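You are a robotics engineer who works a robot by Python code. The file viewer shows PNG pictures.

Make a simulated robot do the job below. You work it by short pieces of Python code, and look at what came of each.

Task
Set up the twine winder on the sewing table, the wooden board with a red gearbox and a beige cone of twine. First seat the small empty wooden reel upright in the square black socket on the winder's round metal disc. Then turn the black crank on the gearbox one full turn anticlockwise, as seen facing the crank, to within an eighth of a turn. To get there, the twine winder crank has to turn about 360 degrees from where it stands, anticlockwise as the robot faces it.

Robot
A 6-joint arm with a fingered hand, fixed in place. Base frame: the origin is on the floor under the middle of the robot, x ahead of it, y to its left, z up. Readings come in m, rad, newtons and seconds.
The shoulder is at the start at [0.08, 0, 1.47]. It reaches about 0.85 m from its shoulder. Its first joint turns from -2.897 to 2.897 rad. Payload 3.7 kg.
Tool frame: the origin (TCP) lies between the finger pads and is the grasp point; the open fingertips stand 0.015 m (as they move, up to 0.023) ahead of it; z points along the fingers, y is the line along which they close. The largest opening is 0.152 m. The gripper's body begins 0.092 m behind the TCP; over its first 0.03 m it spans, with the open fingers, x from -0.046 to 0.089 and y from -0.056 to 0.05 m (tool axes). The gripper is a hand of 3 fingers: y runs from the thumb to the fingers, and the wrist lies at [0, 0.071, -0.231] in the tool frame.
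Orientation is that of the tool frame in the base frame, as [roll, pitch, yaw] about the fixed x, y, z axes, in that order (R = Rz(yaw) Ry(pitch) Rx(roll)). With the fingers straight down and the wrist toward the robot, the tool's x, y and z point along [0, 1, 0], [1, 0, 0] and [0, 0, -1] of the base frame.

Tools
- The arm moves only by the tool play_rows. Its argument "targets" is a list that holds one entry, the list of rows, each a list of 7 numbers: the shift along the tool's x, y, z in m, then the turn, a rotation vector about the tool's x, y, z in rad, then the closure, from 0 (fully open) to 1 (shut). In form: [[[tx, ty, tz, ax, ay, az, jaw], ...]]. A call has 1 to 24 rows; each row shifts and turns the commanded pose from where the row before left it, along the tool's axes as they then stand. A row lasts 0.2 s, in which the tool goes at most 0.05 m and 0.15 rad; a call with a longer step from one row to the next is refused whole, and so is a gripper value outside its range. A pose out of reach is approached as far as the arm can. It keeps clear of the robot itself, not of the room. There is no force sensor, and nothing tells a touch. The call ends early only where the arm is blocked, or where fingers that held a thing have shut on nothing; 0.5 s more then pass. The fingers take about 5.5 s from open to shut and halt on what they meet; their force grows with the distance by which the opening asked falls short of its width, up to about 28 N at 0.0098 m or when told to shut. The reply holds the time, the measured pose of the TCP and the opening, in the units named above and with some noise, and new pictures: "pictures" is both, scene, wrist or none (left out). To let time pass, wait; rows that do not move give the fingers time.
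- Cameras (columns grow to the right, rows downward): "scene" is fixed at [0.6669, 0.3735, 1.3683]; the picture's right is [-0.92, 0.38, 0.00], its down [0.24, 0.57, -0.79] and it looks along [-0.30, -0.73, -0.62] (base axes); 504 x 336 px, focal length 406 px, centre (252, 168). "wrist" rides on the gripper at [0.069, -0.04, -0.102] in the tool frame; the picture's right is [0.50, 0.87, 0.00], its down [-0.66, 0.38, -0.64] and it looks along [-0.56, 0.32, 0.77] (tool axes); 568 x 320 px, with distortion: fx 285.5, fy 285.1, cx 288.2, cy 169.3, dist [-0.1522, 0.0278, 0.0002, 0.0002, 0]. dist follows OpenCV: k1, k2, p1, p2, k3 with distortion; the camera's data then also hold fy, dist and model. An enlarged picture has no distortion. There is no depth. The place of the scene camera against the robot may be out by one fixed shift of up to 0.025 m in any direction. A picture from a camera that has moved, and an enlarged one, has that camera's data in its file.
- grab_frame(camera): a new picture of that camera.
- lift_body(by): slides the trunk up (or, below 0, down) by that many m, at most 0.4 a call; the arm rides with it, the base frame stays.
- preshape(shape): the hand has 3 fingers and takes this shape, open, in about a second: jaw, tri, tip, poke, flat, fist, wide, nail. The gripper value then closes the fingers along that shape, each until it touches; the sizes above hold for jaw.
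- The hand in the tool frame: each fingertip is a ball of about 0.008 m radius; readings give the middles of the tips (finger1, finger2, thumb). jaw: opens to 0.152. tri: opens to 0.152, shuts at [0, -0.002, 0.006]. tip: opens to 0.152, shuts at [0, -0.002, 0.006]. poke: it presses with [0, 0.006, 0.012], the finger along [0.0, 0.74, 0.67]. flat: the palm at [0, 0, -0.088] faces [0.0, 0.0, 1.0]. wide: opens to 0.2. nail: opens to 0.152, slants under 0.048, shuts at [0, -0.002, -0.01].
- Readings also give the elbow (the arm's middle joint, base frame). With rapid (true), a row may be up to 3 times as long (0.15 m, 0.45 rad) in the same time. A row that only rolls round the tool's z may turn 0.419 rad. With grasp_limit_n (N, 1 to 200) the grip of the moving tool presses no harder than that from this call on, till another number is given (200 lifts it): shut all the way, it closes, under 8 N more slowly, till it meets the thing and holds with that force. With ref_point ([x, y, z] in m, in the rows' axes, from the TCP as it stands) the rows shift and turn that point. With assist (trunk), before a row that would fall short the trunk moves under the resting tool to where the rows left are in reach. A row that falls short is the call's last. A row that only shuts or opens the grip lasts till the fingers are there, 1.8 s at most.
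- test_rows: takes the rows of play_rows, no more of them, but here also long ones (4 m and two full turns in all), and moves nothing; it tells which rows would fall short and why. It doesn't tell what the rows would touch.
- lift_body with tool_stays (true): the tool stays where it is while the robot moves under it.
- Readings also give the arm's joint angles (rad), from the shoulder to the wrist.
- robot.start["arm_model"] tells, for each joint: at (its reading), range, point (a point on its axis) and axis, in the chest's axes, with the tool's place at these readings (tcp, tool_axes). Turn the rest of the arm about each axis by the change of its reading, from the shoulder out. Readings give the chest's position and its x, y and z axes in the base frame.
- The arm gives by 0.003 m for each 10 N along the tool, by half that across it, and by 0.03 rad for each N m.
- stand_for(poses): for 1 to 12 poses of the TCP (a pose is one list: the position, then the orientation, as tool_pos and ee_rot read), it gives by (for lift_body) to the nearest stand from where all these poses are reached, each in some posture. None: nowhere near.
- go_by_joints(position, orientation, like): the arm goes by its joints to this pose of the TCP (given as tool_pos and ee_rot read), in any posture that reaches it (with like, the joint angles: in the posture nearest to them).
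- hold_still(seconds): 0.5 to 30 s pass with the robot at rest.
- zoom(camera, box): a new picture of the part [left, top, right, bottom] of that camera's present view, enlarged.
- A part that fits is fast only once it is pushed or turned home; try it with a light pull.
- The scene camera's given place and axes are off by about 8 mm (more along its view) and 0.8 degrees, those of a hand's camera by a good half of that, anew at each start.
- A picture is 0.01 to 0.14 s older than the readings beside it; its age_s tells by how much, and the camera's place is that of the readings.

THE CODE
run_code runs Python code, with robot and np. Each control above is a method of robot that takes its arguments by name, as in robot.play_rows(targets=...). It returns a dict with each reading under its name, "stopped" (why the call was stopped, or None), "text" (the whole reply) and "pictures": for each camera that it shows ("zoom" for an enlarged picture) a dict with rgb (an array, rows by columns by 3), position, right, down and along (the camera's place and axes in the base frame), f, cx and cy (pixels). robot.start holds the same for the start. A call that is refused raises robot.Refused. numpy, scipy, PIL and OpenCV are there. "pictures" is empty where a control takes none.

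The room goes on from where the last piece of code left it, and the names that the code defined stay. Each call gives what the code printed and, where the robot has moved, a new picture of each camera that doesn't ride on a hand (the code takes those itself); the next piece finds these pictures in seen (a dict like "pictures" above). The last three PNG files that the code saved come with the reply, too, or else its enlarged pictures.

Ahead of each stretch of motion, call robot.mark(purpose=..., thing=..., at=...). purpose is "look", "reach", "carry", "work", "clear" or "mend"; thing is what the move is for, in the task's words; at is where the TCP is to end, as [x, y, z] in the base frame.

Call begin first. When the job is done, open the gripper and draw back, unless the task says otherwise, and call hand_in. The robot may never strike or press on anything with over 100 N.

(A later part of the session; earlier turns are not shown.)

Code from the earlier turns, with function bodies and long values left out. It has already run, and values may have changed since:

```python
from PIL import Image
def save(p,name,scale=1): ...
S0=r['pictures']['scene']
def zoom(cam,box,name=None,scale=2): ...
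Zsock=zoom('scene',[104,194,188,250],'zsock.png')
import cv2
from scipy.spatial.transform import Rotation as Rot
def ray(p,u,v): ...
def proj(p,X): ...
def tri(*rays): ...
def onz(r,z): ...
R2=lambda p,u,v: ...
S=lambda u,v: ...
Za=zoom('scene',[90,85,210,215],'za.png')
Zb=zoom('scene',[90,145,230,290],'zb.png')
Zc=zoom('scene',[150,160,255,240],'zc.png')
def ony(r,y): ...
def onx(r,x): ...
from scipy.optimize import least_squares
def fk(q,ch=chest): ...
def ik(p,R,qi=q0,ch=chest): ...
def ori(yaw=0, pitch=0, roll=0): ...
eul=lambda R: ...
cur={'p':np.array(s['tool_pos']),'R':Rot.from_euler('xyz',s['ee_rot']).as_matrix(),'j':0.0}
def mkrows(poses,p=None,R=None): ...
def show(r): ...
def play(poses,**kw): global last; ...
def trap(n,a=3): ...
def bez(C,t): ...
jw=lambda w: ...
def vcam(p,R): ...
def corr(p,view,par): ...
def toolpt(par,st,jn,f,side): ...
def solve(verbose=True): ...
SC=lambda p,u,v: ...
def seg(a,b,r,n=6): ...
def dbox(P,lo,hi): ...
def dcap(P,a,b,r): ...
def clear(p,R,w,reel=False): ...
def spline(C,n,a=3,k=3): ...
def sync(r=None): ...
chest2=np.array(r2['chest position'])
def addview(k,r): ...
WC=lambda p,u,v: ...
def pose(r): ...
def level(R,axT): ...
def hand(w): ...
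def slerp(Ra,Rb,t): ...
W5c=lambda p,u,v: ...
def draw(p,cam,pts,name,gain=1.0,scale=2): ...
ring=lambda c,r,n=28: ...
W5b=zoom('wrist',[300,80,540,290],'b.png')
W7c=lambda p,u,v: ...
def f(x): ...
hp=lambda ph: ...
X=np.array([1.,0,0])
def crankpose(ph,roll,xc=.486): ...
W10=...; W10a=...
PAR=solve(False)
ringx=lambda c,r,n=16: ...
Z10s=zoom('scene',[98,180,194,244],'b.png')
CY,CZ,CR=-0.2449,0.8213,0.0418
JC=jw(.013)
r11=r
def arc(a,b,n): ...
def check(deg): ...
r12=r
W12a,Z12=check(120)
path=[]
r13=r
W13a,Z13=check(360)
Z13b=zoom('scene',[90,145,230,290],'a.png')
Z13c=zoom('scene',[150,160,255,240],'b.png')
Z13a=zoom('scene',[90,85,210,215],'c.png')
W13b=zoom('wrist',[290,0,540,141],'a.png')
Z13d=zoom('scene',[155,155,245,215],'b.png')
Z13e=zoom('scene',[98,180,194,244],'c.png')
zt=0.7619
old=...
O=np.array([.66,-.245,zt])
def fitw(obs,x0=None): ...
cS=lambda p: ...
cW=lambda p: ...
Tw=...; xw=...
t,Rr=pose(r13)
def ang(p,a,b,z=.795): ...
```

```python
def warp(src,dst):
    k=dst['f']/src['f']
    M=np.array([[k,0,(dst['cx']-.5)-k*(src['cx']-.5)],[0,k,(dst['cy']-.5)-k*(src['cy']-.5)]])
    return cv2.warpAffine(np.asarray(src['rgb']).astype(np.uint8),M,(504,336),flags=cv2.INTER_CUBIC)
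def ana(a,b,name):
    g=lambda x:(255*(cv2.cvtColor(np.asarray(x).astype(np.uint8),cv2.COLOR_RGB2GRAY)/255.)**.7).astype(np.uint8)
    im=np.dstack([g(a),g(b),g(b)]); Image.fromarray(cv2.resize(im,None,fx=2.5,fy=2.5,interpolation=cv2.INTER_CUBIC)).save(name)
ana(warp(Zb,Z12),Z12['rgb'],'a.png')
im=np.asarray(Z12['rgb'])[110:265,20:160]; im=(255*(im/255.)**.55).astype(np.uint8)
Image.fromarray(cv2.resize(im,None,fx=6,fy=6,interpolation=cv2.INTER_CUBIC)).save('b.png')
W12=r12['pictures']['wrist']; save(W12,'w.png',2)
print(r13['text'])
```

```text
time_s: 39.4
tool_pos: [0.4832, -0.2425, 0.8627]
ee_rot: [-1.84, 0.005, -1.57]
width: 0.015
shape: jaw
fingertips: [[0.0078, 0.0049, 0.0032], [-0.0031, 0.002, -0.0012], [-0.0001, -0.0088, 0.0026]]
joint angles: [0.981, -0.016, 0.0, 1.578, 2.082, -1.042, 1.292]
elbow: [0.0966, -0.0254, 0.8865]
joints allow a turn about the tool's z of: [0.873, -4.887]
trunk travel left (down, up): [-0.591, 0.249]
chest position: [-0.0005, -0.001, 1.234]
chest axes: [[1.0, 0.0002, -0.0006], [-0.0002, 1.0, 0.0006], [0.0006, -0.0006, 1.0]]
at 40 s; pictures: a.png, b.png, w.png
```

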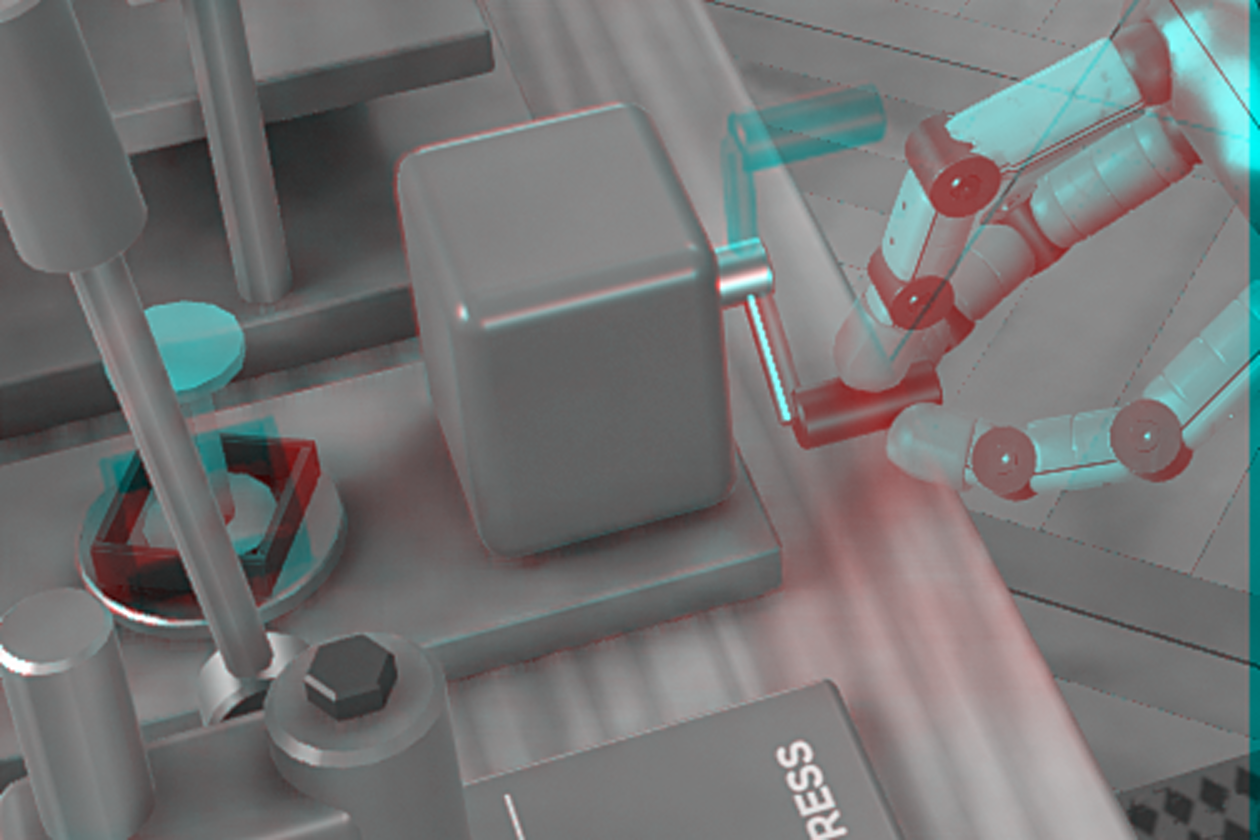

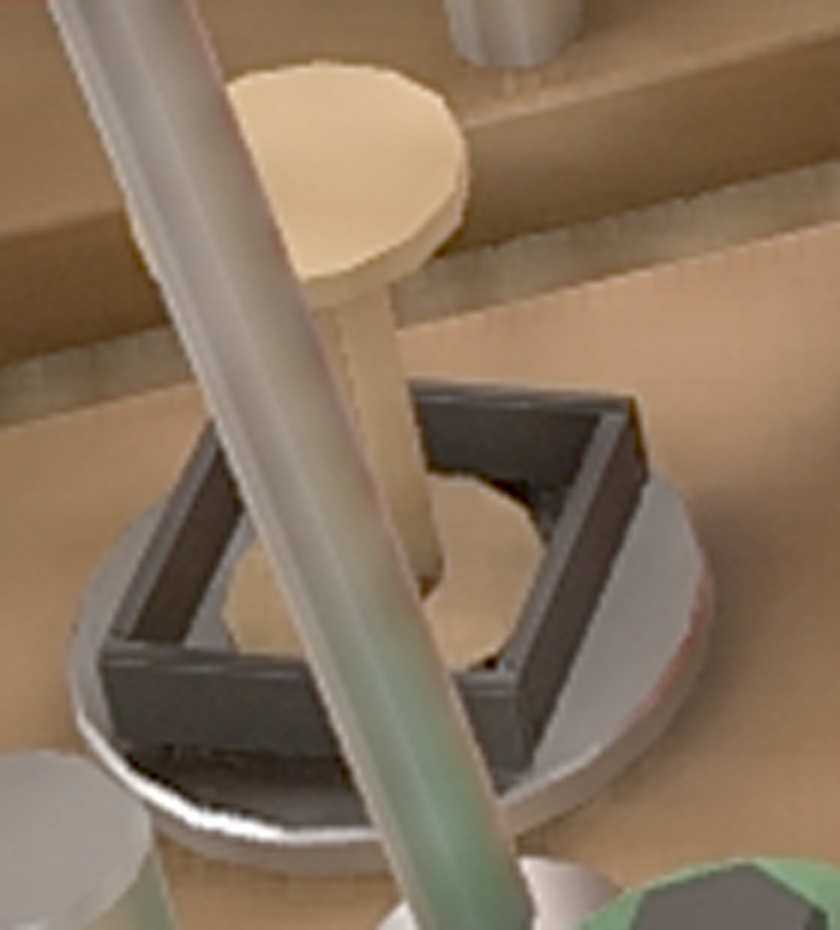

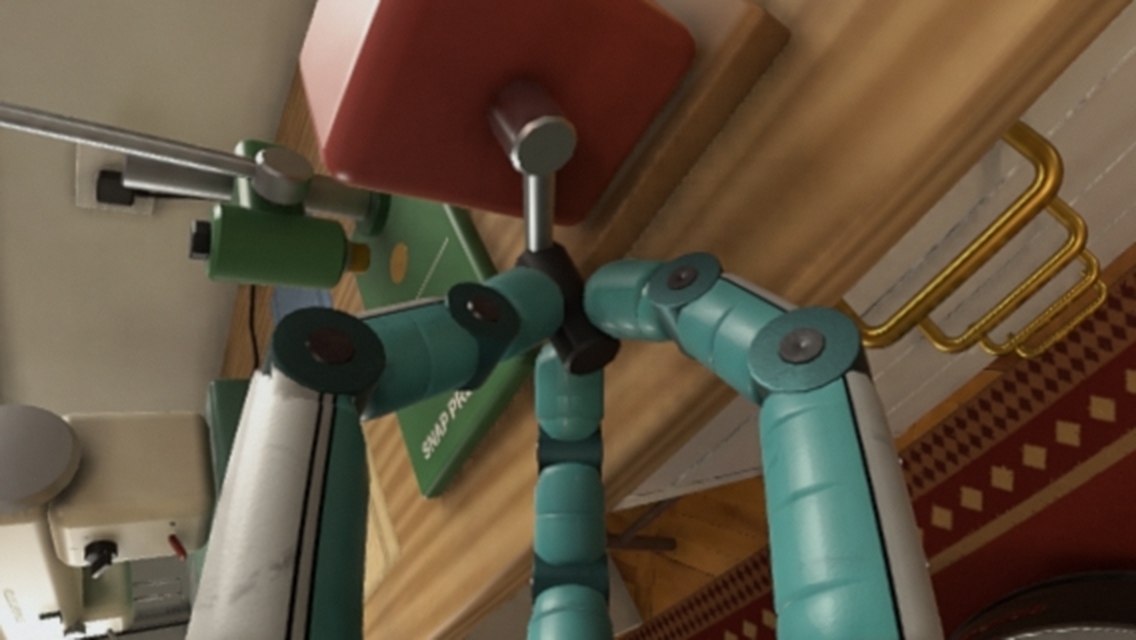

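```python
c=cW(W12a)
a=onx(R2(c,492,52),.511); b=onx(R2(c,493,230),.511); d=b-a; print('phi1 arm',np.degrees(np.arctan2(d[1],d[2])),a,b)
se=tri(R2(cW(W12),547,146),SC(Z12,617,211)); print('send',se)
he=tri(R2(c,629,507),SC(Z12,750,309)); print('hend',he)
for sx,hx in ((onx(R2(cW(W12),547,146),.5063),onx(R2(c,629,507),.475)),(se[0],he[0])):
    d=hx-sx; print(d,np.degrees(np.arctan2(d[1],d[2])),np.linalg.norm(d[1:]))
f6=lambda u,v:((u/6+20)*2,(v/6+110)*2)
print('socket1',ang(Z12,f6(104,660),f6(517,696)),ang(Z12,f6(517,696),f6(636,402))-90,ang(Z12,f6(410,381),f6(634,398)),ang(Z12,f6(101,650),f6(216,421))-90)
print('socket0',ang(Zsock,(372,412),(630,347)),ang(Zsock,(335,248),(582,187)),ang(Zsock,(372,412),(335,248))-90,ang(Zsock,(630,347),(582,187))-90)
print('socket2',ang(Z13e,(346,498),(571,473)),ang(Z13e,(363,341),(582,318)),ang(Z13e,(344,495),(362,342))-90,ang(Z13e,(571,470),(583,320))-90)
Ws=zoom('wrist',[255,80,375,160],'a.png')
Zs2=zoom('scene',[118,202,172,238]); draw(Zs2,cS(Zs2),[],'b.png',.55)
```

```text
phi1 arm 120.89695060468043 [ 0.511  -0.2352  0.8157] [ 0.511  -0.2146  0.8034]
send (array([ 0.5048, -0.2454,  0.8223]), [0.0007, 0.0007])
hend (array([ 0.4741, -0.2096,  0.8007]), [0.0006, 0.0006])
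[-0.0313  0.0358 -0.0214] 120.88454858019038 0.04175662070234112
[-0.0306  0.0358 -0.0216] 121.0671106472916 0.04177543063595411
socket1 -28.440689228619423 -27.654126177727733 -27.814710342629404 -29.244648245361773
socket0 -1.1428229040228457 -0.7189535329326279 -0.6406561959159518 -0.1813828895610925
socket2 -12.702438446538393 -12.82233065052832 -13.490554117675444 -14.298478067967494
at 40 s; pictures: a.png, b.png
```

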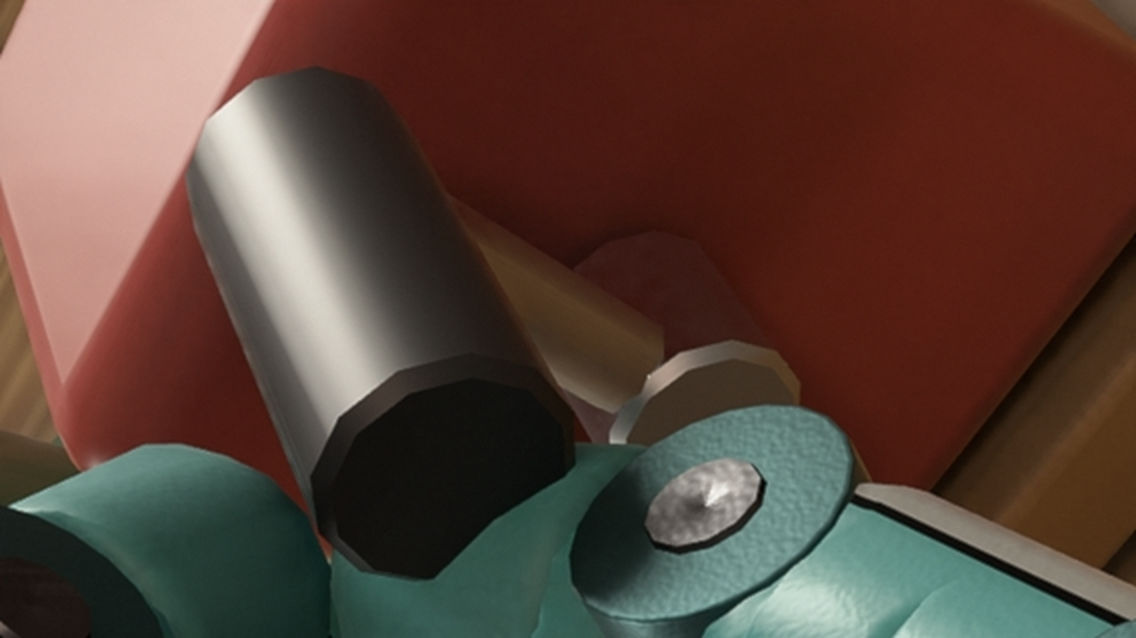

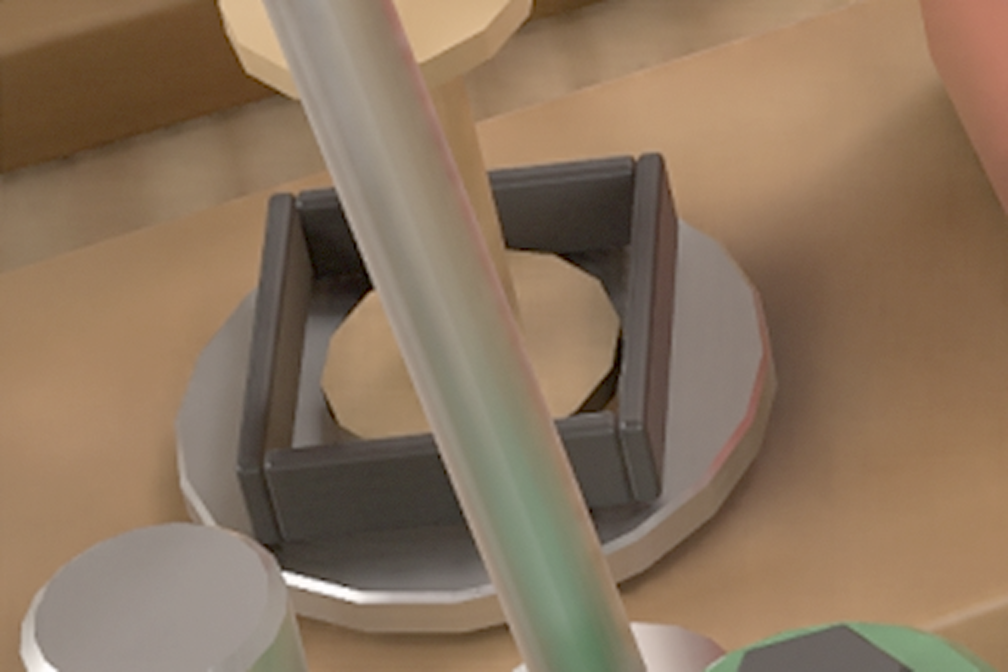

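```python
import time,os,shutil,importlib.util
print(os.cpu_count(), shutil.which('gcc'), shutil.which('cc'), bool(importlib.util.find_spec('numba')))
# flower press base, before and after
c10w=corr(W10,10,PAR)
print('front corner old',onz(R2(c10w,843,98),zt),onz(W5c(W5b,597,68),zt),'new',onz(R2(cW(W13b),715,277),zt))
print('back corner old',onz(SC(Z10s,180,351),zt),'new',onz(SC(Z13e,194,332),zt))
P=onz(R2(cW(W13b),715,277),zt); print('base top',onx(R2(cW(W13b),660,224),P[0]),ony(SC(Z13e,178,270),onz(SC(Z13e,194,332),zt)[1]))
# facet phase of the handle end: does the handle spin on the crank?
def phase(c,vs,cen,R=np.eye(3)):
    n=R@X; out=[]
    Q=[]
    for u in vs:
        o,d=R2(c,*u); Q.append(R.T@(o+d*((cen-o)@n)/(d@n)-cen))
    Q=np.array(Q)[:,1:]
    r=least_squares(lambda x:np.linalg.norm(Q-x[:2],axis=1)-x[2],[0,0,.0075]); Q=Q-r.x[:2]
    return np.degrees(np.arctan2(Q[:,0],Q[:,1])).round(1),r.x
Rw=Rot.from_rotvec(xw[3:6]).as_matrix()
print(phase(cW(Ws),[(320,537),(311,481),(340,419),(401,371),(474,352),(539,366),(574,411)],Tw(hp(xw[6])+.476*X),Rw))
for nm,p,(u,v) in (('a.png',W10a,(562,430)),('b.png',W12a,(625,503))):
    im=np.asarray(p['rgb'])[v//2-40:v//2+40,u//2-50:u//2+50]; im=(255*(im/255.)**.45).astype(np.uint8)
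    Image.fromarray(cv2.resize(im,None,fx=10,fy=10,interpolation=cv2.INTER_CUBIC)).save(nm)
print(r11['text']);print(r12['text'])
```

```text
2 None None False
front corner old [ 0.5363 -0.3213  0.7619] [ 0.517  -0.3215  0.7619] new [ 0.5313 -0.3338  0.7619]
back corner old [ 0.7039 -0.3202  0.7619] new [ 0.7005 -0.3249  0.7619]
base top [ 0.5313 -0.3343  0.7807] [ 0.7003 -0.3249  0.7794]
(array([  52.7,   23. ,   -8. ,  -38.9,  -68.8,  -98.2, -127.9]), array([ 0.0011, -0.0014,  0.0082]))
time_s: 30.9
tool_pos: [0.4816, -0.2441, 0.8635]
ee_rot: [-1.839, 0.001, -1.571]
width: 0.0181
shape: jaw
fingertips: [[0.0127, 0.0068, 0.0049], [-0.0117, 0.0068, 0.0041], [-0.0002, -0.0127, 0.0049]]
joint angles: [0.99, -0.014, 0.0, 1.583, 2.075, -1.047, 1.3]
elbow: [0.0986, -0.0249, 0.8874]
joints allow a turn about the tool's z of: [0.873, -4.887]
trunk travel left (down, up): [-0.591, 0.249]
chest position: [0.0009, -0.0008, 1.2348]
chest axes: [[1.0, 0.0001, -0.0003], [-0.0001, 1.0, 0.0001], [0.0003, -0.0001, 1.0]]
time_s: 34.0
tool_pos: [0.4811, -0.2102, 0.8066]
ee_rot: [-2.061, -0.009, -1.573]
width: 0.0183
shape: jaw
fingertips: [[0.0121, 0.0069, 0.004], [-0.0142, 0.0078, 0.005], [-0.0004, -0.0112, 0.0025]]
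joint angles: [0.906, -0.087, 0.0, 1.644, 1.84, -0.927, 1.388]
elbow: [0.0837, -0.0052, 0.8863]
joints allow a turn about the tool's z of: [0.698, -5.061]
trunk travel left (down, up): [-0.591, 0.249]
chest position: [-0.0003, 0.0017, 1.2336]
chest axes: [[1.0, -0.0001, 0.0005], [0.0001, 1.0, 0.0001], [-0.0005, -0.0001, 1.0]]
at 40 s; pictures: a.png, b.png
```

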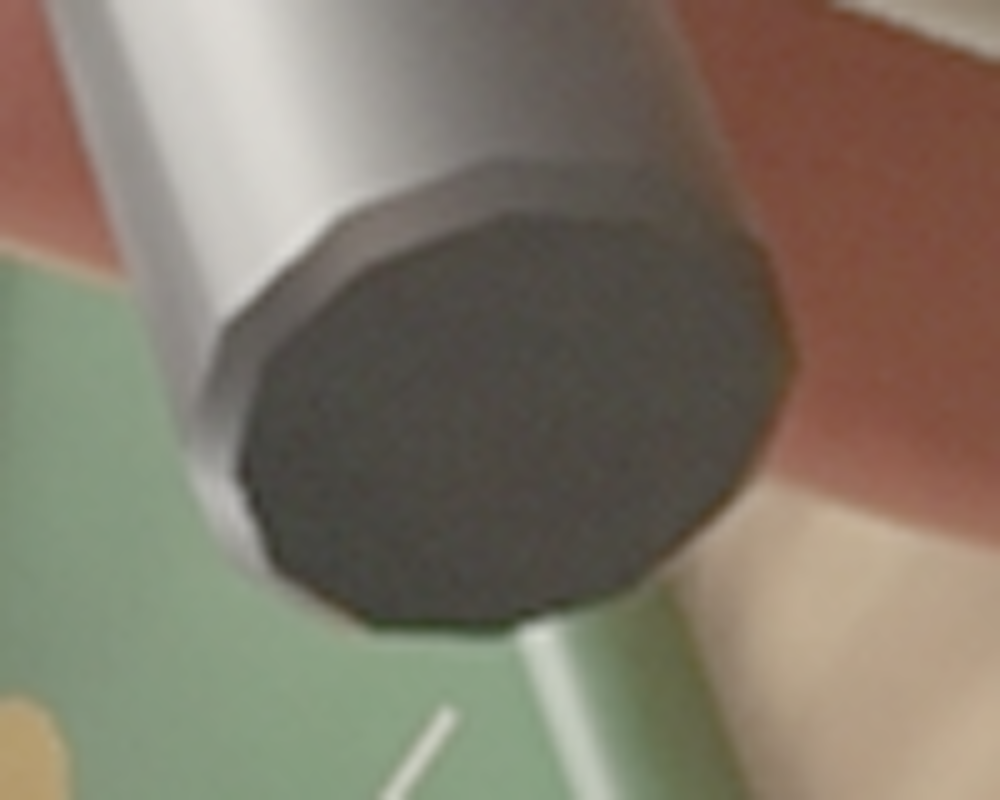

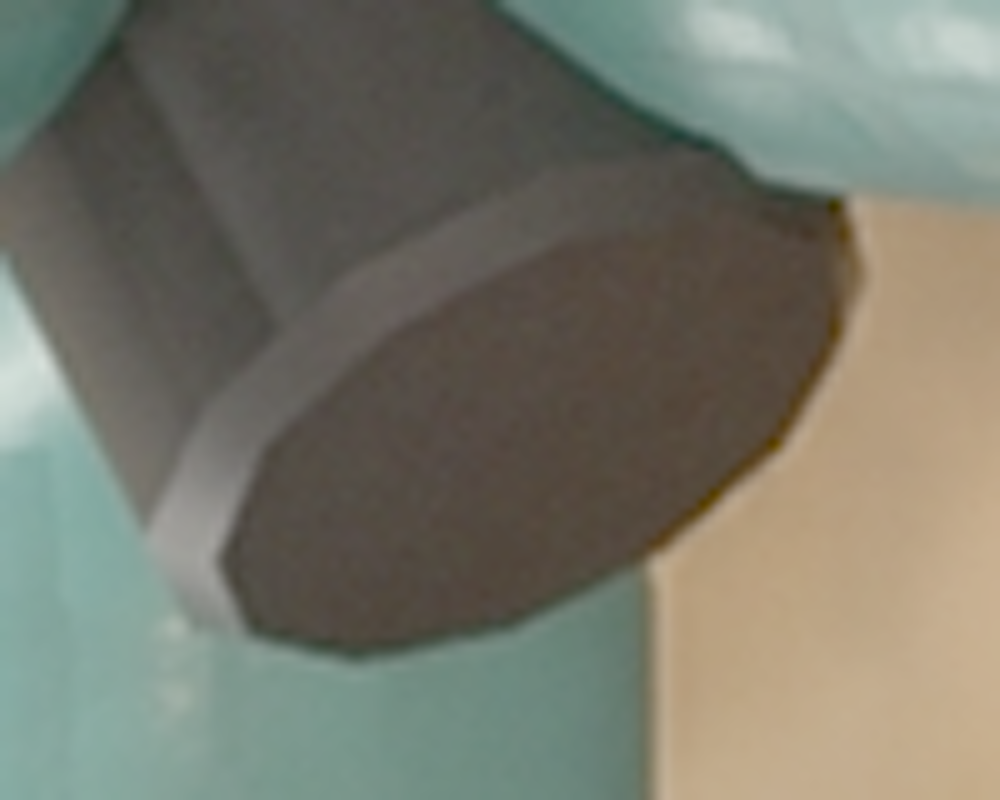

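```python
src=r'''
import numpy as np
F=np.float32
def cr(a,b): return np.stack([a[1]*b[2]-a[2]*b[1],a[2]*b[0]-a[0]*b[2],a[0]*b[1]-a[1]*b[0]])
def dot(a,b): return a[0]*b[0]+a[1]*b[1]+a[2]*b[2]
def mv(R,v): return R[:,0]*v[0]+R[:,1]*v[1]+R[:,2]*v[2]
def mtv(R,v): return R[0]*v[0]+R[1]*v[1]+R[2]*v[2]
def contact(pen,n,vr,s,k,c,mu,dt,leak):
    vn=dot(vr,n); N=np.maximum(0,k*pen-c*vn*np.clip(pen*5000,0,1))*(pen>0)
    vt=vr-vn*n; s+=vt*dt; s-=dot(s,n)*n; s*=leak
    f=-k*s-.5*c*vt; fn=np.sqrt(dot(f,f))+1e-9; sc=np.minimum(1,mu*N/fn)
    sn=np.sqrt(dot(s,s))*k+1e-9; s*=np.minimum(1,mu*N/sn)
    return N*n+f*sc
def boxsdf(q,h):
    d=np.abs(q)-h; o=np.maximum(d,0); L=np.sqrt(dot(o,o)); m=d.max(0)
    n=np.where(L>0,o/(L+1e-12),(d==m))*np.sign(q)
    return L+np.minimum(m,0),n
def trap(n,a):
    v=np.minimum(1,np.minimum(np.arange(1,n+1),np.arange(n,0,-1))/a); return np.r_[0,np.cumsum(v)/v.sum()]
RANGES=dict(m=(.6,3),cx=(.60,.67),mu=(.35,1.),mp=(.6,3),tc=(.005,.12),bc=(.001,.04),N0=(4,16),kr=(1000,3500),kl=(1500,10000),muf=(.7,1.6),kh=(3500,7000),bf=(20,120),creep=(.2,6))
def draw(N,seed):
    g=np.random.default_rng(seed); P={k:np.exp(g.uniform(np.log(a),np.log(b),N)) for k,(a,b) in RANGES.items()}
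    P['ez']=g.normal(0,.0007,N); P['ey']=g.normal(0,.0007,N); return P
def run(P,dt=5e-4):
    N=len(P['m']); p={k:v[None,:] for k,v in P.items()}; one=np.ones((1,N)); V=lambda *a:np.stack([x*one for x in a])
    A=lambda L:np.array(L,float).T[:,:,None]
    zt=.7619;CY=-.2449;CZ=.8213;r=.0418
    c0=V(p['cx'],CY,.797); c=c0.copy(); v=0*c; w=0*c; R=np.eye(3)[:,:,None,None]*one
    I=V(.0018*p['m'],.009*p['m'],.009*p['m']); Ic=4e-4; ph=0*one; pd=0*one
    cor=A([[x,y,zt] for x in(.52,.809) for y in(-.1956,-.2937)])-c0; s1=0*cor
    bc=A([[.6645,-.24465,zt+.007]])-c0; bh=A([[.1435,.048,.006]])
    ax=A([[.486,CY,CZ]])-c0
    pc0=V(.62,-.416,zt); pc=pc0.copy(); pv=0*pc; th=0*one; pw=0*one; Ip=.005*p['mp']
    pcor=A([[x,y,0] for x in(-.084,.084) for y in(-.095,.095)])*one; s2=0*pcor
    L=[[-.084,.095,z] for z in(.006,.017)]+[[-.084+d,.095,.017] for d in(.012,.025,.04,.06,.085)]+[[-.084,.095-d,.017] for d in(.012,.025)]+[[0,.084,z] for z in(.026,.04)]
    pp=A(L)*one; prad=np.array([.001]*9+[.007]*2)[:,None]; s3=0*pp
    wc=A([[.521,-.2927,zt+.001]])-c0; s4=0*wc; ph_=A([[.083,.094,.017]])
    tk=np.r_[np.arange(14)*.2+.3,np.arange(25)*.2+3.3]; pk=np.r_[120*trap(13,2),120+243*trap(24,2)]
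    T=np.arange(0,8.8,dt); PS=np.interp(T,tk,pk); k=int(.15/dt); PS=np.convolve(np.r_[np.zeros(k-1),PS],np.ones(k)/k,'valid'); XC=np.interp(T,[3.3,4.1],[.4865,.489])
    def cmd(i):
        ps=np.radians(PS[i]); al=np.radians(24-9*np.cos(ps)); dl=np.interp(np.degrees(al),[15,24,33],[.0002,.0007,.0014])
        return np.array([XC[i],CY+r*np.sin(ps),CZ+r*np.cos(ps)+dl])[:,None,None]+V(0,p['ey'],p['ez']),al
    h,_=cmd(0); hv=0*h; fa=np.radians([0,120,240.])[:,None]
    fq=np.zeros((3,3,N)); fq[0]=.0145; fv=0*fq; s5=0*fq; r0=.0158-p['N0']/8000-p['N0']/p['kr']
    KF=V(p['kr'],p['kl'],2*p['kl']); leak=1-dt*p['creep']; Z=A([[0,0,1.]]); log=[]
    for i,t in enumerate(T):
        hc,al=cmd(i); up=np.array([np.sin(al),0,np.cos(al)])[:,None,None]; ez=np.array([np.cos(al),0,-np.sin(al)])[:,None,None]; ey=A([[0,1.,0]])
        er=up*np.cos(fa)+ey*np.sin(fa); el=-up*np.sin(fa)+ey*np.cos(fa)
        rc=mv(R,cor); f=contact(zt-(c[2]+rc[2]),Z,v+cr(w,rc),s1,3e4*p['m'],50*p['m'],p['mu'],dt,leak)
        Fw=f.sum(1,keepdims=True); Tw=cr(rc,f).sum(1,keepdims=True)
        a=R[:,0]; ra=mv(R,ax); rh=ra+r*(R[:,1]*np.sin(ph)+R[:,2]*np.cos(ph))
        fp=h+er*fq[0]+el*fq[1]+ez*fq[2]; fvel=hv+er*fv[0]+el*fv[1]+ez*fv[2]
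        d=c+rh-fp; al_=np.clip(-dot(d,a),-.0095,.024); d=d+al_*a; Ld=np.sqrt(dot(d,d)); n=d/Ld
        rp=rh+al_*a-.0075*n; vel=v+cr(w,rp)+cr(-a*pd,rp-ra)
        f=contact(.0158-Ld,n,vel-fvel,s5,8000,25,p['muf'],dt,leak)
        Fw+=f.sum(1,keepdims=True); Tw+=cr(rp,f).sum(1,keepdims=True)
        Q=-dot(cr(rp-ra,f).sum(1,keepdims=True),a)
        pn=pd+dt*(Q-p['bc']*pd)/Ic; pn=np.sign(pn)*np.maximum(0,np.abs(pn)-dt*p['tc']/Ic); Tw+=a*Ic*(pn-pd)/dt; pd=pn; ph=ph+dt*pd
        e=fq.copy(); e[0]-=r0; fl=np.stack([dot(f,er),dot(f,el),dot(f,ez)])
        fv=(fv+dt*(-KF*e-fl)/.06)/(1+dt*p['bf']/.06); fq+=dt*fv
        hv=(hv+dt*(p['kh']*(hc-h)-f.sum(1,keepdims=True))/2)/(1+dt*100); h=h+dt*hv
        if PS[i]>150:
            cs,sn=np.cos(th),np.sin(th); rot=lambda q,sn=sn:np.stack([cs*q[0]-sn*q[1],sn*q[0]+cs*q[1],q[2]]); W=V(0,0,pw)
            rq=rot(pp); rw=pc+rq-c; sd,n=boxsdf(mtv(R,rw)-bc,bh); n=-mv(R,n)
            f=contact(prad-sd,n,v+cr(w,rw)-pv-cr(W,rq),s3,1.5e4,25,p['mu'],dt,leak)
            fs=f.sum(1,keepdims=True); Fw+=fs; Tw+=cr(rw,f).sum(1,keepdims=True); Fp=-fs; Tp=-cr(rq,f).sum(1,keepdims=True)
            rw=mv(R,wc); rq=c+rw-pc; q=rot(rq,-sn); q[2]=np.maximum(q[2],1e-4); sd,n=boxsdf(q,ph_); n=rot(n)
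            f=contact(.002-sd,n,v+cr(w,rw)-pv-cr(W,rq),s4,1.5e4,25,p['mu'],dt,leak); Fw+=f; Tw+=cr(rw,f); Fp-=f; Tp-=cr(rq,f)
            rq=rot(pcor); Nn=np.maximum(0,(9.81*p['mp']-Fp[2])/4-Tp[0]*pcor[1]/(4*.095**2)+Tp[1]*pcor[0]/(4*.084**2))
            f=contact(Nn/2e4,Z,pv+cr(W,rq),s2,2e4,60,p['mu'],dt,leak)
            Fp+=f.sum(1,keepdims=True); Fp[2]=0; pv+=dt*Fp/p['mp']; pw=pw+dt*(Tp[2]+cr(rq,f)[2].sum(0,keepdims=True))/Ip; pc+=dt*pv; th=th+dt*pw
        Fw[2]-=9.81*p['m']; v+=dt*Fw/p['m']; w+=dt*mv(R,mtv(R,Tw)/I); c+=dt*v
        x=R[:,0]+dt*cr(w,R[:,0]); y=R[:,1]+dt*cr(w,R[:,1]); x/=np.sqrt(dot(x,x)); y-=dot(x,y)*x; y/=np.sqrt(dot(y,y)); R=np.stack([x,y,cr(x,y)],1)
        if i%200==199:
            pf=pc[1]+np.sin(th)*-.084+np.cos(th)*.095-(-.416+.095)
            log.append(np.concatenate([PS[i]*one,np.degrees(ph),(c+ra)[1]-CY,(c+ra)[2]-CZ,(c+rc)[1][2:3]+.1956,pf,(c+rh-h)[1],(c+rh-h)[2],(h-hc)[2],np.degrees(th)]))
    return np.array(log)
'''
open('crankmodel.py','w').write(src); MM={}; exec(src,MM)
t0=time.time(); Pm=MM['draw'](200,0); LG=MM['run'](Pm); print(time.time()-t0,LG.shape)
def summ(LG):
    e=LG[-1]; fw=e[1]>270; bk=e[1]<90
    print('n',e.shape[1],'forward',fw.sum(),'back',bk.sum(),'other',(~fw&~bk).sum())
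    k=e[5]<-.004; print('press moved',k.sum(),'fw',(k&fw).sum(),'bk',(k&bk).sum()); return k
k=summ(LG); print(LG[-1][:,k].T[:40])
```

```text
29.598626375198364 (88, 10, 200)
n 200 forward 40 back 137 other 23
press moved 76 fw 0 bk 71
[[363.      67.5431  -0.0671  -0.0001  -0.0029  -0.0455  -0.0301  -0.0268   0.       8.6474]
 [363.      48.8217  -0.0298  -0.      -0.0006  -0.0165  -0.0005  -0.013   -0.0013   3.1327]
 [363.      -2.4706  -0.0119   0.0057  -0.0023  -0.0467  -0.0159   0.0071  -0.001    6.7275]
 [363.      80.0971  -0.0676  -0.0001   0.0007  -0.0343  -0.0295  -0.0364   0.       5.27  ]
 [363.      57.0658  -0.0377  -0.0001  -0.0012  -0.0389  -0.0043  -0.0203   0.0001   5.9108]
 [363.      21.648   -0.0187   0.0014   0.0003  -0.007   -0.0052   0.0002  -0.0028   1.3129]
 [363.      29.2049  -0.0199   0.0033  -0.0004  -0.0082  -0.0014  -0.0011  -0.0012   1.4199]
 [363.      30.9191  -0.0613  -0.0001  -0.0018  -0.025   -0.042   -0.0056   0.       4.2177]
 [363.      30.0143  -0.0204   0.001   -0.0008  -0.0122  -0.0014  -0.0029  -0.0029   2.1292]
 [363.      59.0418  -0.04    -0.0001  -0.0008  -0.0071  -0.0062  -0.0203   0.0001   1.386 ]
 [363.      31.7658  -0.0187  -0.      -0.0009  -0.0181   0.0002  -0.0069  -0.0007   2.9946]
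 [363.      29.3293  -0.0192   0.002    0.0001  -0.0105  -0.0012  -0.0017  -0.0022   1.9515]
 [363.      73.1201  -0.0489   0.008   -0.0018  -0.0164  -0.0095  -0.0302  -0.       2.7926]
 [363.      65.5997  -0.0355   0.0229  -0.0011  -0.0077  -0.0006  -0.0011  -0.0008   1.6865]
 [363.      45.5771  -0.0299   0.0107  -0.0005  -0.0138  -0.0021   0.0003  -0.0021   2.5483]
 [363.      16.4483  -0.0099   0.      -0.0035  -0.041   -0.0009  -0.0006  -0.0009   6.5389]
 [363.      42.1187  -0.0302  -0.      -0.0002  -0.0076  -0.0029  -0.0101  -0.0014   1.3766]
 [363.      71.4373  -0.0976  -0.0001  -0.0047  -0.0555  -0.0621  -0.0272   0.       8.46  ]
 [363.      -1.6201  -0.0392  -0.0001  -0.0004  -0.0069  -0.0427   0.0003   0.       1.2293]
 [363.     131.145   -0.0312   0.0655   0.      -0.0078  -0.002   -0.0026  -0.0004   1.5855]
 [363.      42.9746  -0.0265   0.0074  -0.0006  -0.012   -0.0002  -0.0028  -0.0014   2.1057]
 [363.      58.1928  -0.0416  -0.0001  -0.0017  -0.0385  -0.0082  -0.0209   0.       5.2232]
 [363.      87.9988  -0.0374   0.0357  -0.0028  -0.0205   0.0012  -0.0045  -0.0006   4.1579]
 [363.      57.9667  -0.0345   0.0183  -0.0033  -0.034   -0.0008  -0.0003  -0.0009   6.2296]
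 [363.      41.7238  -0.0263   0.      -0.001   -0.0107  -0.0009  -0.0098  -0.0011   1.9171]
 [363.      22.6449  -0.0208   0.0001  -0.0004  -0.0166  -0.0073  -0.0015  -0.0014   2.8868]
 [363.      49.4862  -0.0308   0.0107  -0.0018  -0.0057  -0.0013  -0.0017  -0.001    1.2289]
 [363.      24.5205  -0.0195  -0.      -0.0021  -0.0448  -0.0038  -0.0023  -0.0028   7.5821]
 [363.      44.0995  -0.0273   0.0068  -0.0013  -0.0273  -0.0009  -0.004   -0.0009   5.5689]
 [363.      78.8086  -0.0408   0.0328  -0.0025  -0.0422  -0.0014  -0.0012  -0.001    6.9749]
 [363.      52.8938  -0.0876  -0.0001  -0.0039  -0.0462  -0.0585  -0.0162   0.       6.5455]
 [363.      28.38    -0.0242  -0.      -0.0011  -0.0417  -0.0058  -0.0014  -0.0021   6.2855]
 [363.      28.6716  -0.0233   0.0059  -0.0005  -0.0161  -0.0066   0.002   -0.0012   2.7932]
 [363.      23.4261  -0.0156  -0.      -0.0017  -0.0223  -0.0015  -0.0021  -0.0011   2.576 ]
 [363.       5.0165  -0.0633  -0.0001  -0.0011  -0.0275  -0.0618  -0.0002   0.       4.5905]
 [363.      25.2979  -0.0203   0.0036  -0.0013  -0.0431  -0.0044  -0.0002  -0.0018   6.4136]
 [363.     133.6575  -0.0516   0.0081  -0.0001  -0.0167  -0.0299  -0.068    0.       3.2711]
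 [363.      32.4352  -0.0233  -0.      -0.0005  -0.0084  -0.0018  -0.0047  -0.002    1.5714]
 [363.      34.2606  -0.0251  -0.      -0.0007  -0.038   -0.0016  -0.0045  -0.0023   6.2331]
 [363.      24.4471  -0.017   -0.       0.0001  -0.0195   0.0003  -0.0018  -0.0021   3.3382]]
at 40 s; pictures: none, as the robot has not moved
```

```python
MM['RANGES'].update(m=(.35,2.5),mp=(.7,5))
RUNS=[]
t0=time.time(); P_=MM['draw'](500,1); RUNS.append((P_,MM['run'](P_))); print(time.time()-t0)
def allruns():
    return {k:np.concatenate([r[0][k] for r in RUNS]) for k in RUNS[0][0]},np.concatenate([r[1] for r in RUNS],2)
PA,LA=allruns(); k=summ(LA); e=LA[-1]
sel=(e[4]>.005); print(np.c_[e[1:,sel].T,PA['m'][sel],PA['mp'][sel]])
sel=k&(e[1]>200); print('fw',np.c_[e[1:,sel].T,PA['m'][sel],PA['mp'][sel]])
```

```text
30.205857753753662
n 500 forward 42 back 313 other 145
press moved 102 fw 0 bk 93
[[ 97.359   -0.053    0.0094   0.0141  -0.0002  -0.0173  -0.0472  -0.       0.0033   2.268    3.944 ]
 [ 99.141   -0.0382   0.044    0.0064  -0.0004   0.0004  -0.0029  -0.0006   0.0182   0.5999   2.6348]
 [182.0802  -0.0179  -0.0001   0.0121  -0.0002  -0.0213  -0.0833   0.       0.0432   0.6092   3.7185]
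 [ 90.8147  -0.0377   0.0405   0.0112  -0.0033   0.0004  -0.0018  -0.0003  -0.3932   0.5344   1.2187]
 [113.9788  -0.0481   0.0086   0.0206  -0.003   -0.0165  -0.0582   0.      -0.0173   2.1323   3.0071]
 [ 33.6247  -0.0254   0.0101   0.0066  -0.0014  -0.0048   0.0036  -0.0009   0.3081   0.6254   1.0759]
 [ 75.7394  -0.028   -0.0001   0.0058  -0.0016   0.0098  -0.0323  -0.       0.1483   2.0741   1.3414]
 [-53.5725  -0.0289  -0.0001   0.0056  -0.0008  -0.0645  -0.0171   0.       0.1801   1.1514   1.724 ]
 [ 59.667   -0.0366   0.018    0.0051  -0.0001  -0.004    0.0009  -0.0006   0.0153   0.7107   4.2419]
 [ 38.3846  -0.0244   0.009    0.005   -0.0001  -0.0004   0.0003  -0.0005   0.0178   0.3639   2.6074]
 [ 16.4421  -0.01     0.0005   0.0057  -0.0014  -0.0002  -0.0011  -0.0008   0.3      0.7973   1.9243]
 [ 60.0781  -0.0355   0.0157   0.0189  -0.0001  -0.0006  -0.0073  -0.0007  -0.0098   1.8162   4.9645]
 [ 19.2554  -0.0125   0.0008   0.0088  -0.0001  -0.0012  -0.0026  -0.0004   0.0309   0.4491   2.6179]
 [225.2875  -0.0073  -0.0001   0.0398   0.      -0.0402  -0.0724  -0.       0.       0.5649   2.6021]
 [126.8297  -0.0227  -0.0001   0.0109  -0.0008   0.0091  -0.0672  -0.       0.1772   1.1915   2.9274]
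 [ 69.5103  -0.0222   0.0355   0.009   -0.0014   0.0149   0.0092  -0.0005   0.0946   0.6024   1.7612]
 [118.784   -0.0226  -0.0001   0.0066  -0.0012   0.0124  -0.0604  -0.       0.2526   1.6872   3.1577]
 [126.0241  -0.0251  -0.0001   0.0072  -0.0011   0.0075  -0.0662   0.       0.2474   0.7146   1.2752]]
fw []
at 40 s; pictures: none, as the robot has not moved
```

```python
MM['RANGES'].update(m=(.5,3),mp=(.5,4),kr=(400,3000),kl=(800,8000),N0=(3,12),tc=(.01,.25),bc=(.002,.12),creep=(.3,30),mu=(.3,1.))
t0=time.time()
for sd in (2,3):
    P_=MM['draw'](700,sd); RUNS.append((P_,MM['run'](P_)))
print(time.time()-t0)
PA,LA=allruns(); k=summ(LA); e=LA[-1]; m1=LA[31]
ok=(np.abs(m1[1]-121)<7)&(np.abs(m1[2])<.003)
top=(np.abs((e[1]+8+180)%360-180)<40)
print('ok',ok.sum(),'ok&press',(ok&k).sum(),'ok&press&top fw/bk',(ok&k&top&(e[1]>180)).sum(),(ok&k&top&(e[1]<180)).sum())
fw=e[1]>270
print('forward runs: most the axis swung',np.percentile(LA[:,2,fw].min(0),[0,1,5,25,50]),'press',np.sort(e[5,fw])[:8])
sel=top&(e[6]<-.011)&(e[3]>.002); print('handle out to the right with the board hanging\n',np.c_[e[1:,sel].T,PA['m'][sel],PA['mp'][sel],PA['N0'][sel],PA['tc'][sel]])
```

```text
62.072638273239136
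n 1900 forward 274 back 973 other 653
press moved 621 fw 0 bk 468
ok 777 ok&press 163 ok&press&top fw/bk 0 63
forward runs: most the axis swung [-0.0373 -0.0348 -0.0294 -0.003  -0.0012] press [-0.0037 -0.0016 -0.0002 -0.0002 -0.0002 -0.0001 -0.0001 -0.0001]
handle out to the right with the board hanging
 [[  5.2459  -0.0169   0.0075  -0.0007  -0.0001  -0.0153   0.0077  -0.0009   0.0136   0.9895   2.2658  10.9489   0.0056]
 [-10.0492  -0.0056   0.0082  -0.0005  -0.0009  -0.0159   0.0073  -0.0011   0.222    0.8011   2.1703   8.4063   0.0291]
 [  0.7542  -0.0156   0.0061   0.      -0.0003  -0.0181   0.0061  -0.0012   0.0634   1.2579   3.2663   5.8583   0.0114]
 [-13.8622  -0.0088   0.0039  -0.0005  -0.0009  -0.0205   0.0048  -0.001    0.2015   0.9637   1.5624   6.9726   0.0419]
 [ -2.4976  -0.0126   0.0049  -0.0003  -0.0001  -0.017    0.0057  -0.001    0.0287   1.247    4.4805   8.4009   0.0087]
 [  0.4764  -0.014    0.004    0.      -0.0033  -0.0155   0.0056  -0.002    0.6393   1.9849   1.5606  12.9516   0.0082]
 [  8.6053  -0.0228   0.0027  -0.0005  -0.0302  -0.0186   0.0032  -0.0019   5.0443   1.5005   0.5771   5.7575   0.0601]
 [  0.696   -0.0144   0.0059  -0.0004  -0.0033  -0.0159   0.0062  -0.001    0.7045   1.0349   1.1412   8.907    0.0345]
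 [ 22.6303  -0.0322   0.0089  -0.0019  -0.0115  -0.0176   0.0068  -0.0007   2.0148   0.7704   0.7141   5.9743   0.0868]
 [  4.9726  -0.0183   0.0046  -0.0005  -0.0002  -0.0167   0.0066  -0.0018   0.0523   1.7859   2.9441   8.3175   0.0169]
 [ 31.855   -0.0322   0.0098  -0.0007  -0.0002  -0.0126   0.0043  -0.0007   0.037    0.7734   2.8639   9.1537   0.0555]
 [  2.8039  -0.0156   0.0047  -0.0009  -0.0004  -0.0158   0.0064  -0.0006   0.1044   0.6045   2.0127   6.3103   0.0142]
 [ -0.4777  -0.0204   0.0021   0.0015  -0.0001  -0.0226   0.0034  -0.001    0.0124   1.0086   3.0759   3.2208   0.0205]
 [ 29.7774  -0.0382   0.0095  -0.0012  -0.0218  -0.0189   0.0053  -0.0014   3.896    1.4873   2.7061   6.7426   0.1458]
 [  8.3045  -0.0234   0.0037   0.      -0.0001  -0.0182   0.0049  -0.0018   0.0141   2.1163   3.7143   6.553    0.1776]
 [ -5.1121  -0.0106   0.0071   0.0002   0.0002  -0.0167   0.0074  -0.0008  -0.0535   0.8148   0.8844   6.1401   0.0235]
 [  1.0148  -0.0142   0.0038  -0.0004  -0.0303  -0.0161   0.004   -0.0013   4.9997   1.6765   1.0863   9.3068   0.0184]
 [ -0.2288  -0.0176   0.0029  -0.0015  -0.0039  -0.0199   0.0049  -0.001    0.8181   0.9725   1.719    8.7302   0.011 ]
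 [ 19.6083  -0.0299   0.0075  -0.0004  -0.0256  -0.0164   0.0057  -0.0027   4.4769   2.2431   2.6667  10.6149   0.2493]
 [ 18.7277  -0.0295   0.007   -0.0019  -0.0001  -0.02     0.0048  -0.0007   0.0174   0.5803   2.1299   3.9699   0.059 ]
 [  3.222   -0.0208   0.0038  -0.0002  -0.0001  -0.019    0.0058  -0.0014   0.0246   0.9113   1.4471   4.4751   0.0207]
 [ 25.9012  -0.0296   0.006    0.0002  -0.0052  -0.0131   0.0033  -0.002    1.0703   1.5866   3.6977   4.5425   0.1648]
 [ 10.2883  -0.0219   0.002    0.0002  -0.0002  -0.0157   0.0036  -0.0014   0.0416   1.255    2.9042   4.3346   0.047 ]
 [ 12.5095  -0.0248   0.0047  -0.001   -0.0517  -0.0158   0.0057  -0.0028   9.0809   2.317    1.3008   9.8144   0.1226]
 [  1.796   -0.0191   0.003    0.0001  -0.0344  -0.0197   0.0045  -0.0022   4.7417   1.5015   1.0618   4.9147   0.0284]
 [ 15.8316  -0.0224   0.0043  -0.0002  -0.0003  -0.0138   0.0046  -0.001    0.0636   1.1634   2.2644   7.9899   0.0913]
 [ 26.6816  -0.0316   0.005   -0.0008  -0.0002  -0.0161   0.0023  -0.0012   0.041    1.1047   2.1871   3.6464   0.1769]
 [ 25.4445  -0.0278   0.0036  -0.0004  -0.001   -0.0121   0.0018  -0.0029   0.208    2.3615   2.2508   5.402    0.2441]
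 [ 26.7342  -0.0354   0.0025  -0.0009  -0.0417  -0.0177   0.0006  -0.0022   7.3033   2.704    0.7127   6.7437   0.2449]
 [ -3.6488  -0.0127   0.0035  -0.0004  -0.0193  -0.0162   0.0049  -0.0013   3.3127   1.0541   0.646    7.255    0.0126]
 [ 26.768   -0.0385   0.0056  -0.0008  -0.0275  -0.0226   0.0022  -0.0015   5.0343   1.2939   1.9929   6.1327   0.1442]
 [ -0.1042  -0.0115   0.0022  -0.0017  -0.0441  -0.0149   0.0039  -0.0016   6.3907   1.5439   0.5508   9.2303   0.0267]
 [ 24.4648  -0.0299   0.0077  -0.0008  -0.0111  -0.0157   0.0045  -0.0009   1.9728   0.7996   0.6824   3.769    0.1043]
 [ 28.1     -0.0367   0.0058  -0.0004  -0.0216  -0.0195   0.0014  -0.0013   3.7724   1.1706   1.7831   4.2153   0.109 ]
 [ 24.1879  -0.0284   0.0078  -0.0007  -0.0181  -0.0137   0.0036  -0.0009   3.1549   1.0546   0.8893   3.6389   0.0953]]
at 40 s; pictures: none, as the robot has not moved
```

```python
TIPO={'f1':np.array([.0724,.0418,.0059]),'f2':np.array([-.0723,.042,.0057])}
AXP=np.array([.5095,-.2530,.8213]); WYAW=np.radians(4.0)
def pushpose(deg,f,R,depth=.0155,rad=.0443):
    a=np.array([np.cos(WYAW),np.sin(WYAW),0]); l=np.array([-np.sin(WYAW),np.cos(WYAW),0]); g=np.radians(deg)
    tip=AXP-a*depth+rad*(l*np.sin(g)+np.array([0,0,1.])*np.cos(g))
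    return tip-R@TIPO[f]
sync(r13)
for f,yaw,pitch,roll in (('f1',0,78,185),('f1',0,78,180),('f2',0,78,170),('f2',-5,78,160)):
    R=ori(yaw,pitch,roll); q=np.array(r13['joint angles']); Q=[]
    for d in range(-40,345,32):
        p=pushpose(d,f,R); q,e=ik(p,R,q,chest2); Q.append(np.r_[q,e,fk(q,chest2)[2][3]])
    Q=np.array(Q); print(f,yaw,pitch,roll,'\n',Q.min(0),'\n',Q.max(0))
    print(robot.test_rows(targets=[mkrows([(pushpose(d,f,R),R,JC) for d in range(-40,345,20)])])['text'])
```

```text
f1 0 78 185 
 [ 0.6631 -0.2214  0.      1.4648  2.1115 -0.9975  0.9796  0.      0.0491 -0.0202  0.8867] 
 [ 0.8929 -0.025   0.      1.8858  2.3803 -0.7225  1.379   0.      0.098   0.0255  0.8891]
every row is in reach
fingertips at the last pose, as now bent (base frame): [[0.5, -0.208, 0.907], [0.496, -0.196, 0.911], [0.502, -0.201, 0.921]]
f1 0 78 180 
 [ 0.6748 -0.2175  0.      1.4311  2.1097 -1.0698  0.9238  0.      0.0505 -0.0222  0.8866] 
 [ 0.9014 -0.018   0.      1.8604  2.3443 -0.797   1.3027  0.      0.0993  0.025   0.8889]
every row is in reach
fingertips at the last pose, as now bent (base frame): [[0.498, -0.204, 0.901], [0.495, -0.192, 0.905], [0.501, -0.196, 0.915]]
f2 0 78 170 
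 [ 1.0217  0.1166  0.      0.9181  2.0413 -1.4103  0.9646  0.      0.1202 -0.1483  0.8948] 
 [ 1.1193  0.4006  0.      1.5139  2.1376 -1.1714  1.3016  0.      0.1538 -0.0632  0.9291]
every row is in reach
fingertips at the last pose, as now bent (base frame): [[0.501, -0.341, 0.915], [0.497, -0.329, 0.917], [0.504, -0.331, 0.928]]
f2 -5 78 160 
 [ 0.9989  0.0585  0.      1.1136  1.9801 -1.3605  0.8742  0.      0.111  -0.1237  0.8911] 
 [ 1.1056  0.3147  0.      1.6324  2.0851 -1.1501  1.204   0.      0.144  -0.0458  0.916 ]
every row is in reach
fingertips at the last pose, as now bent (base frame): [[0.498, -0.332, 0.927], [0.495, -0.32, 0.926], [0.501, -0.32, 0.937]]
at 40 s; pictures: scene
```

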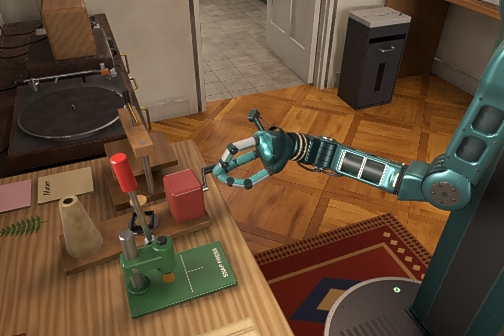

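```python
print('column foot',onz(ray(corr(S0,None,PAR),1035/2.5,770/2.5),.245))
robot.mark(purpose='mend',thing='twine winder',at=[0.459,-0.238,0.850])
p0=path[-1][0].copy(); R0=path[-1][1]; cur.update(p=p0,R=R0)
offs=[(0,0,-.002),(0,0,-.005),(0,0,-.008),(0,0,-.011),(0,.001,-.014),(-.004,.004,-.016),(-.013,.005,-.016),(-.020,.005,-.015),(-.024,.005,-.014)]
js=[JC]*6+[jw(.02),jw(.025),jw(.03)]
pth=[(p0+np.array(o),R0,j) for o,j in zip(offs,js)]
r=play(pth,pictures='wrist'); r14=r
W14=r['pictures']['wrist']
W14a=zoom('wrist',[230,20,450,144],'a.png')
Z14b=zoom('scene',[90,145,230,290],'b.png')
Z14c=zoom('scene',[150,160,255,240],'c.png')
```

```text
column foot [-0.0934 -0.1163  0.245 ]
STOPPED time_s: 40.3
tool_pos: [0.4822, -0.243, 0.8614]
ee_rot: [-1.832, -0.001, -1.573]
width: 0.0127
shape: jaw
fingertips: [[0.0131, 0.0075, 0.0061], [-0.0117, 0.0066, 0.0068], [-0.0006, -0.015, 0.0058]]
joint angles: [0.983, -0.012, 0.0, 1.567, 2.091, -1.052, 1.278]
elbow: [0.0966, -0.0254, 0.8865]
joints allow a turn about the tool's z of: [0.873, -4.887]
trunk travel left (down, up): [-0.59, 0.25]
chest position: [-0.001, -0.0006, 1.2341]
chest axes: [[1.0, 0.0, -0.0002], [0.0, 1.0, 0.0002], [0.0002, -0.0002, 1.0]]
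stopped in row 2: the held thing left the tool; the commanded pose is now the measured one
{'stopped': 'stopped in row 2: the held thing left the tool; the commanded pose is now the measured one', 'time_s': 40.3, 'tool_pos': [0.4822, -0.243, 0.8614], 'ee_rot': [-1.832, -0.001, -1.573], 'width': 0.0127, 'fingertips': [[0.0131, 0.0075, 0.0061], [-0.0117, 0.0066, 0.0068], [-0.0006, -0.015, 0.0058]], 'joint angles': [0.983, -0.012, 0.0, 1.567, 2.091, -1.052, 1.278], 'chest position': [-0.001, -0.0006, 1.2341]}
err [ 0.0238 -0.0047  0.0109] [-0.001  -0.0008 -0.0022]
at 40 s; pictures: scene, a.png, b.png, c.png
```

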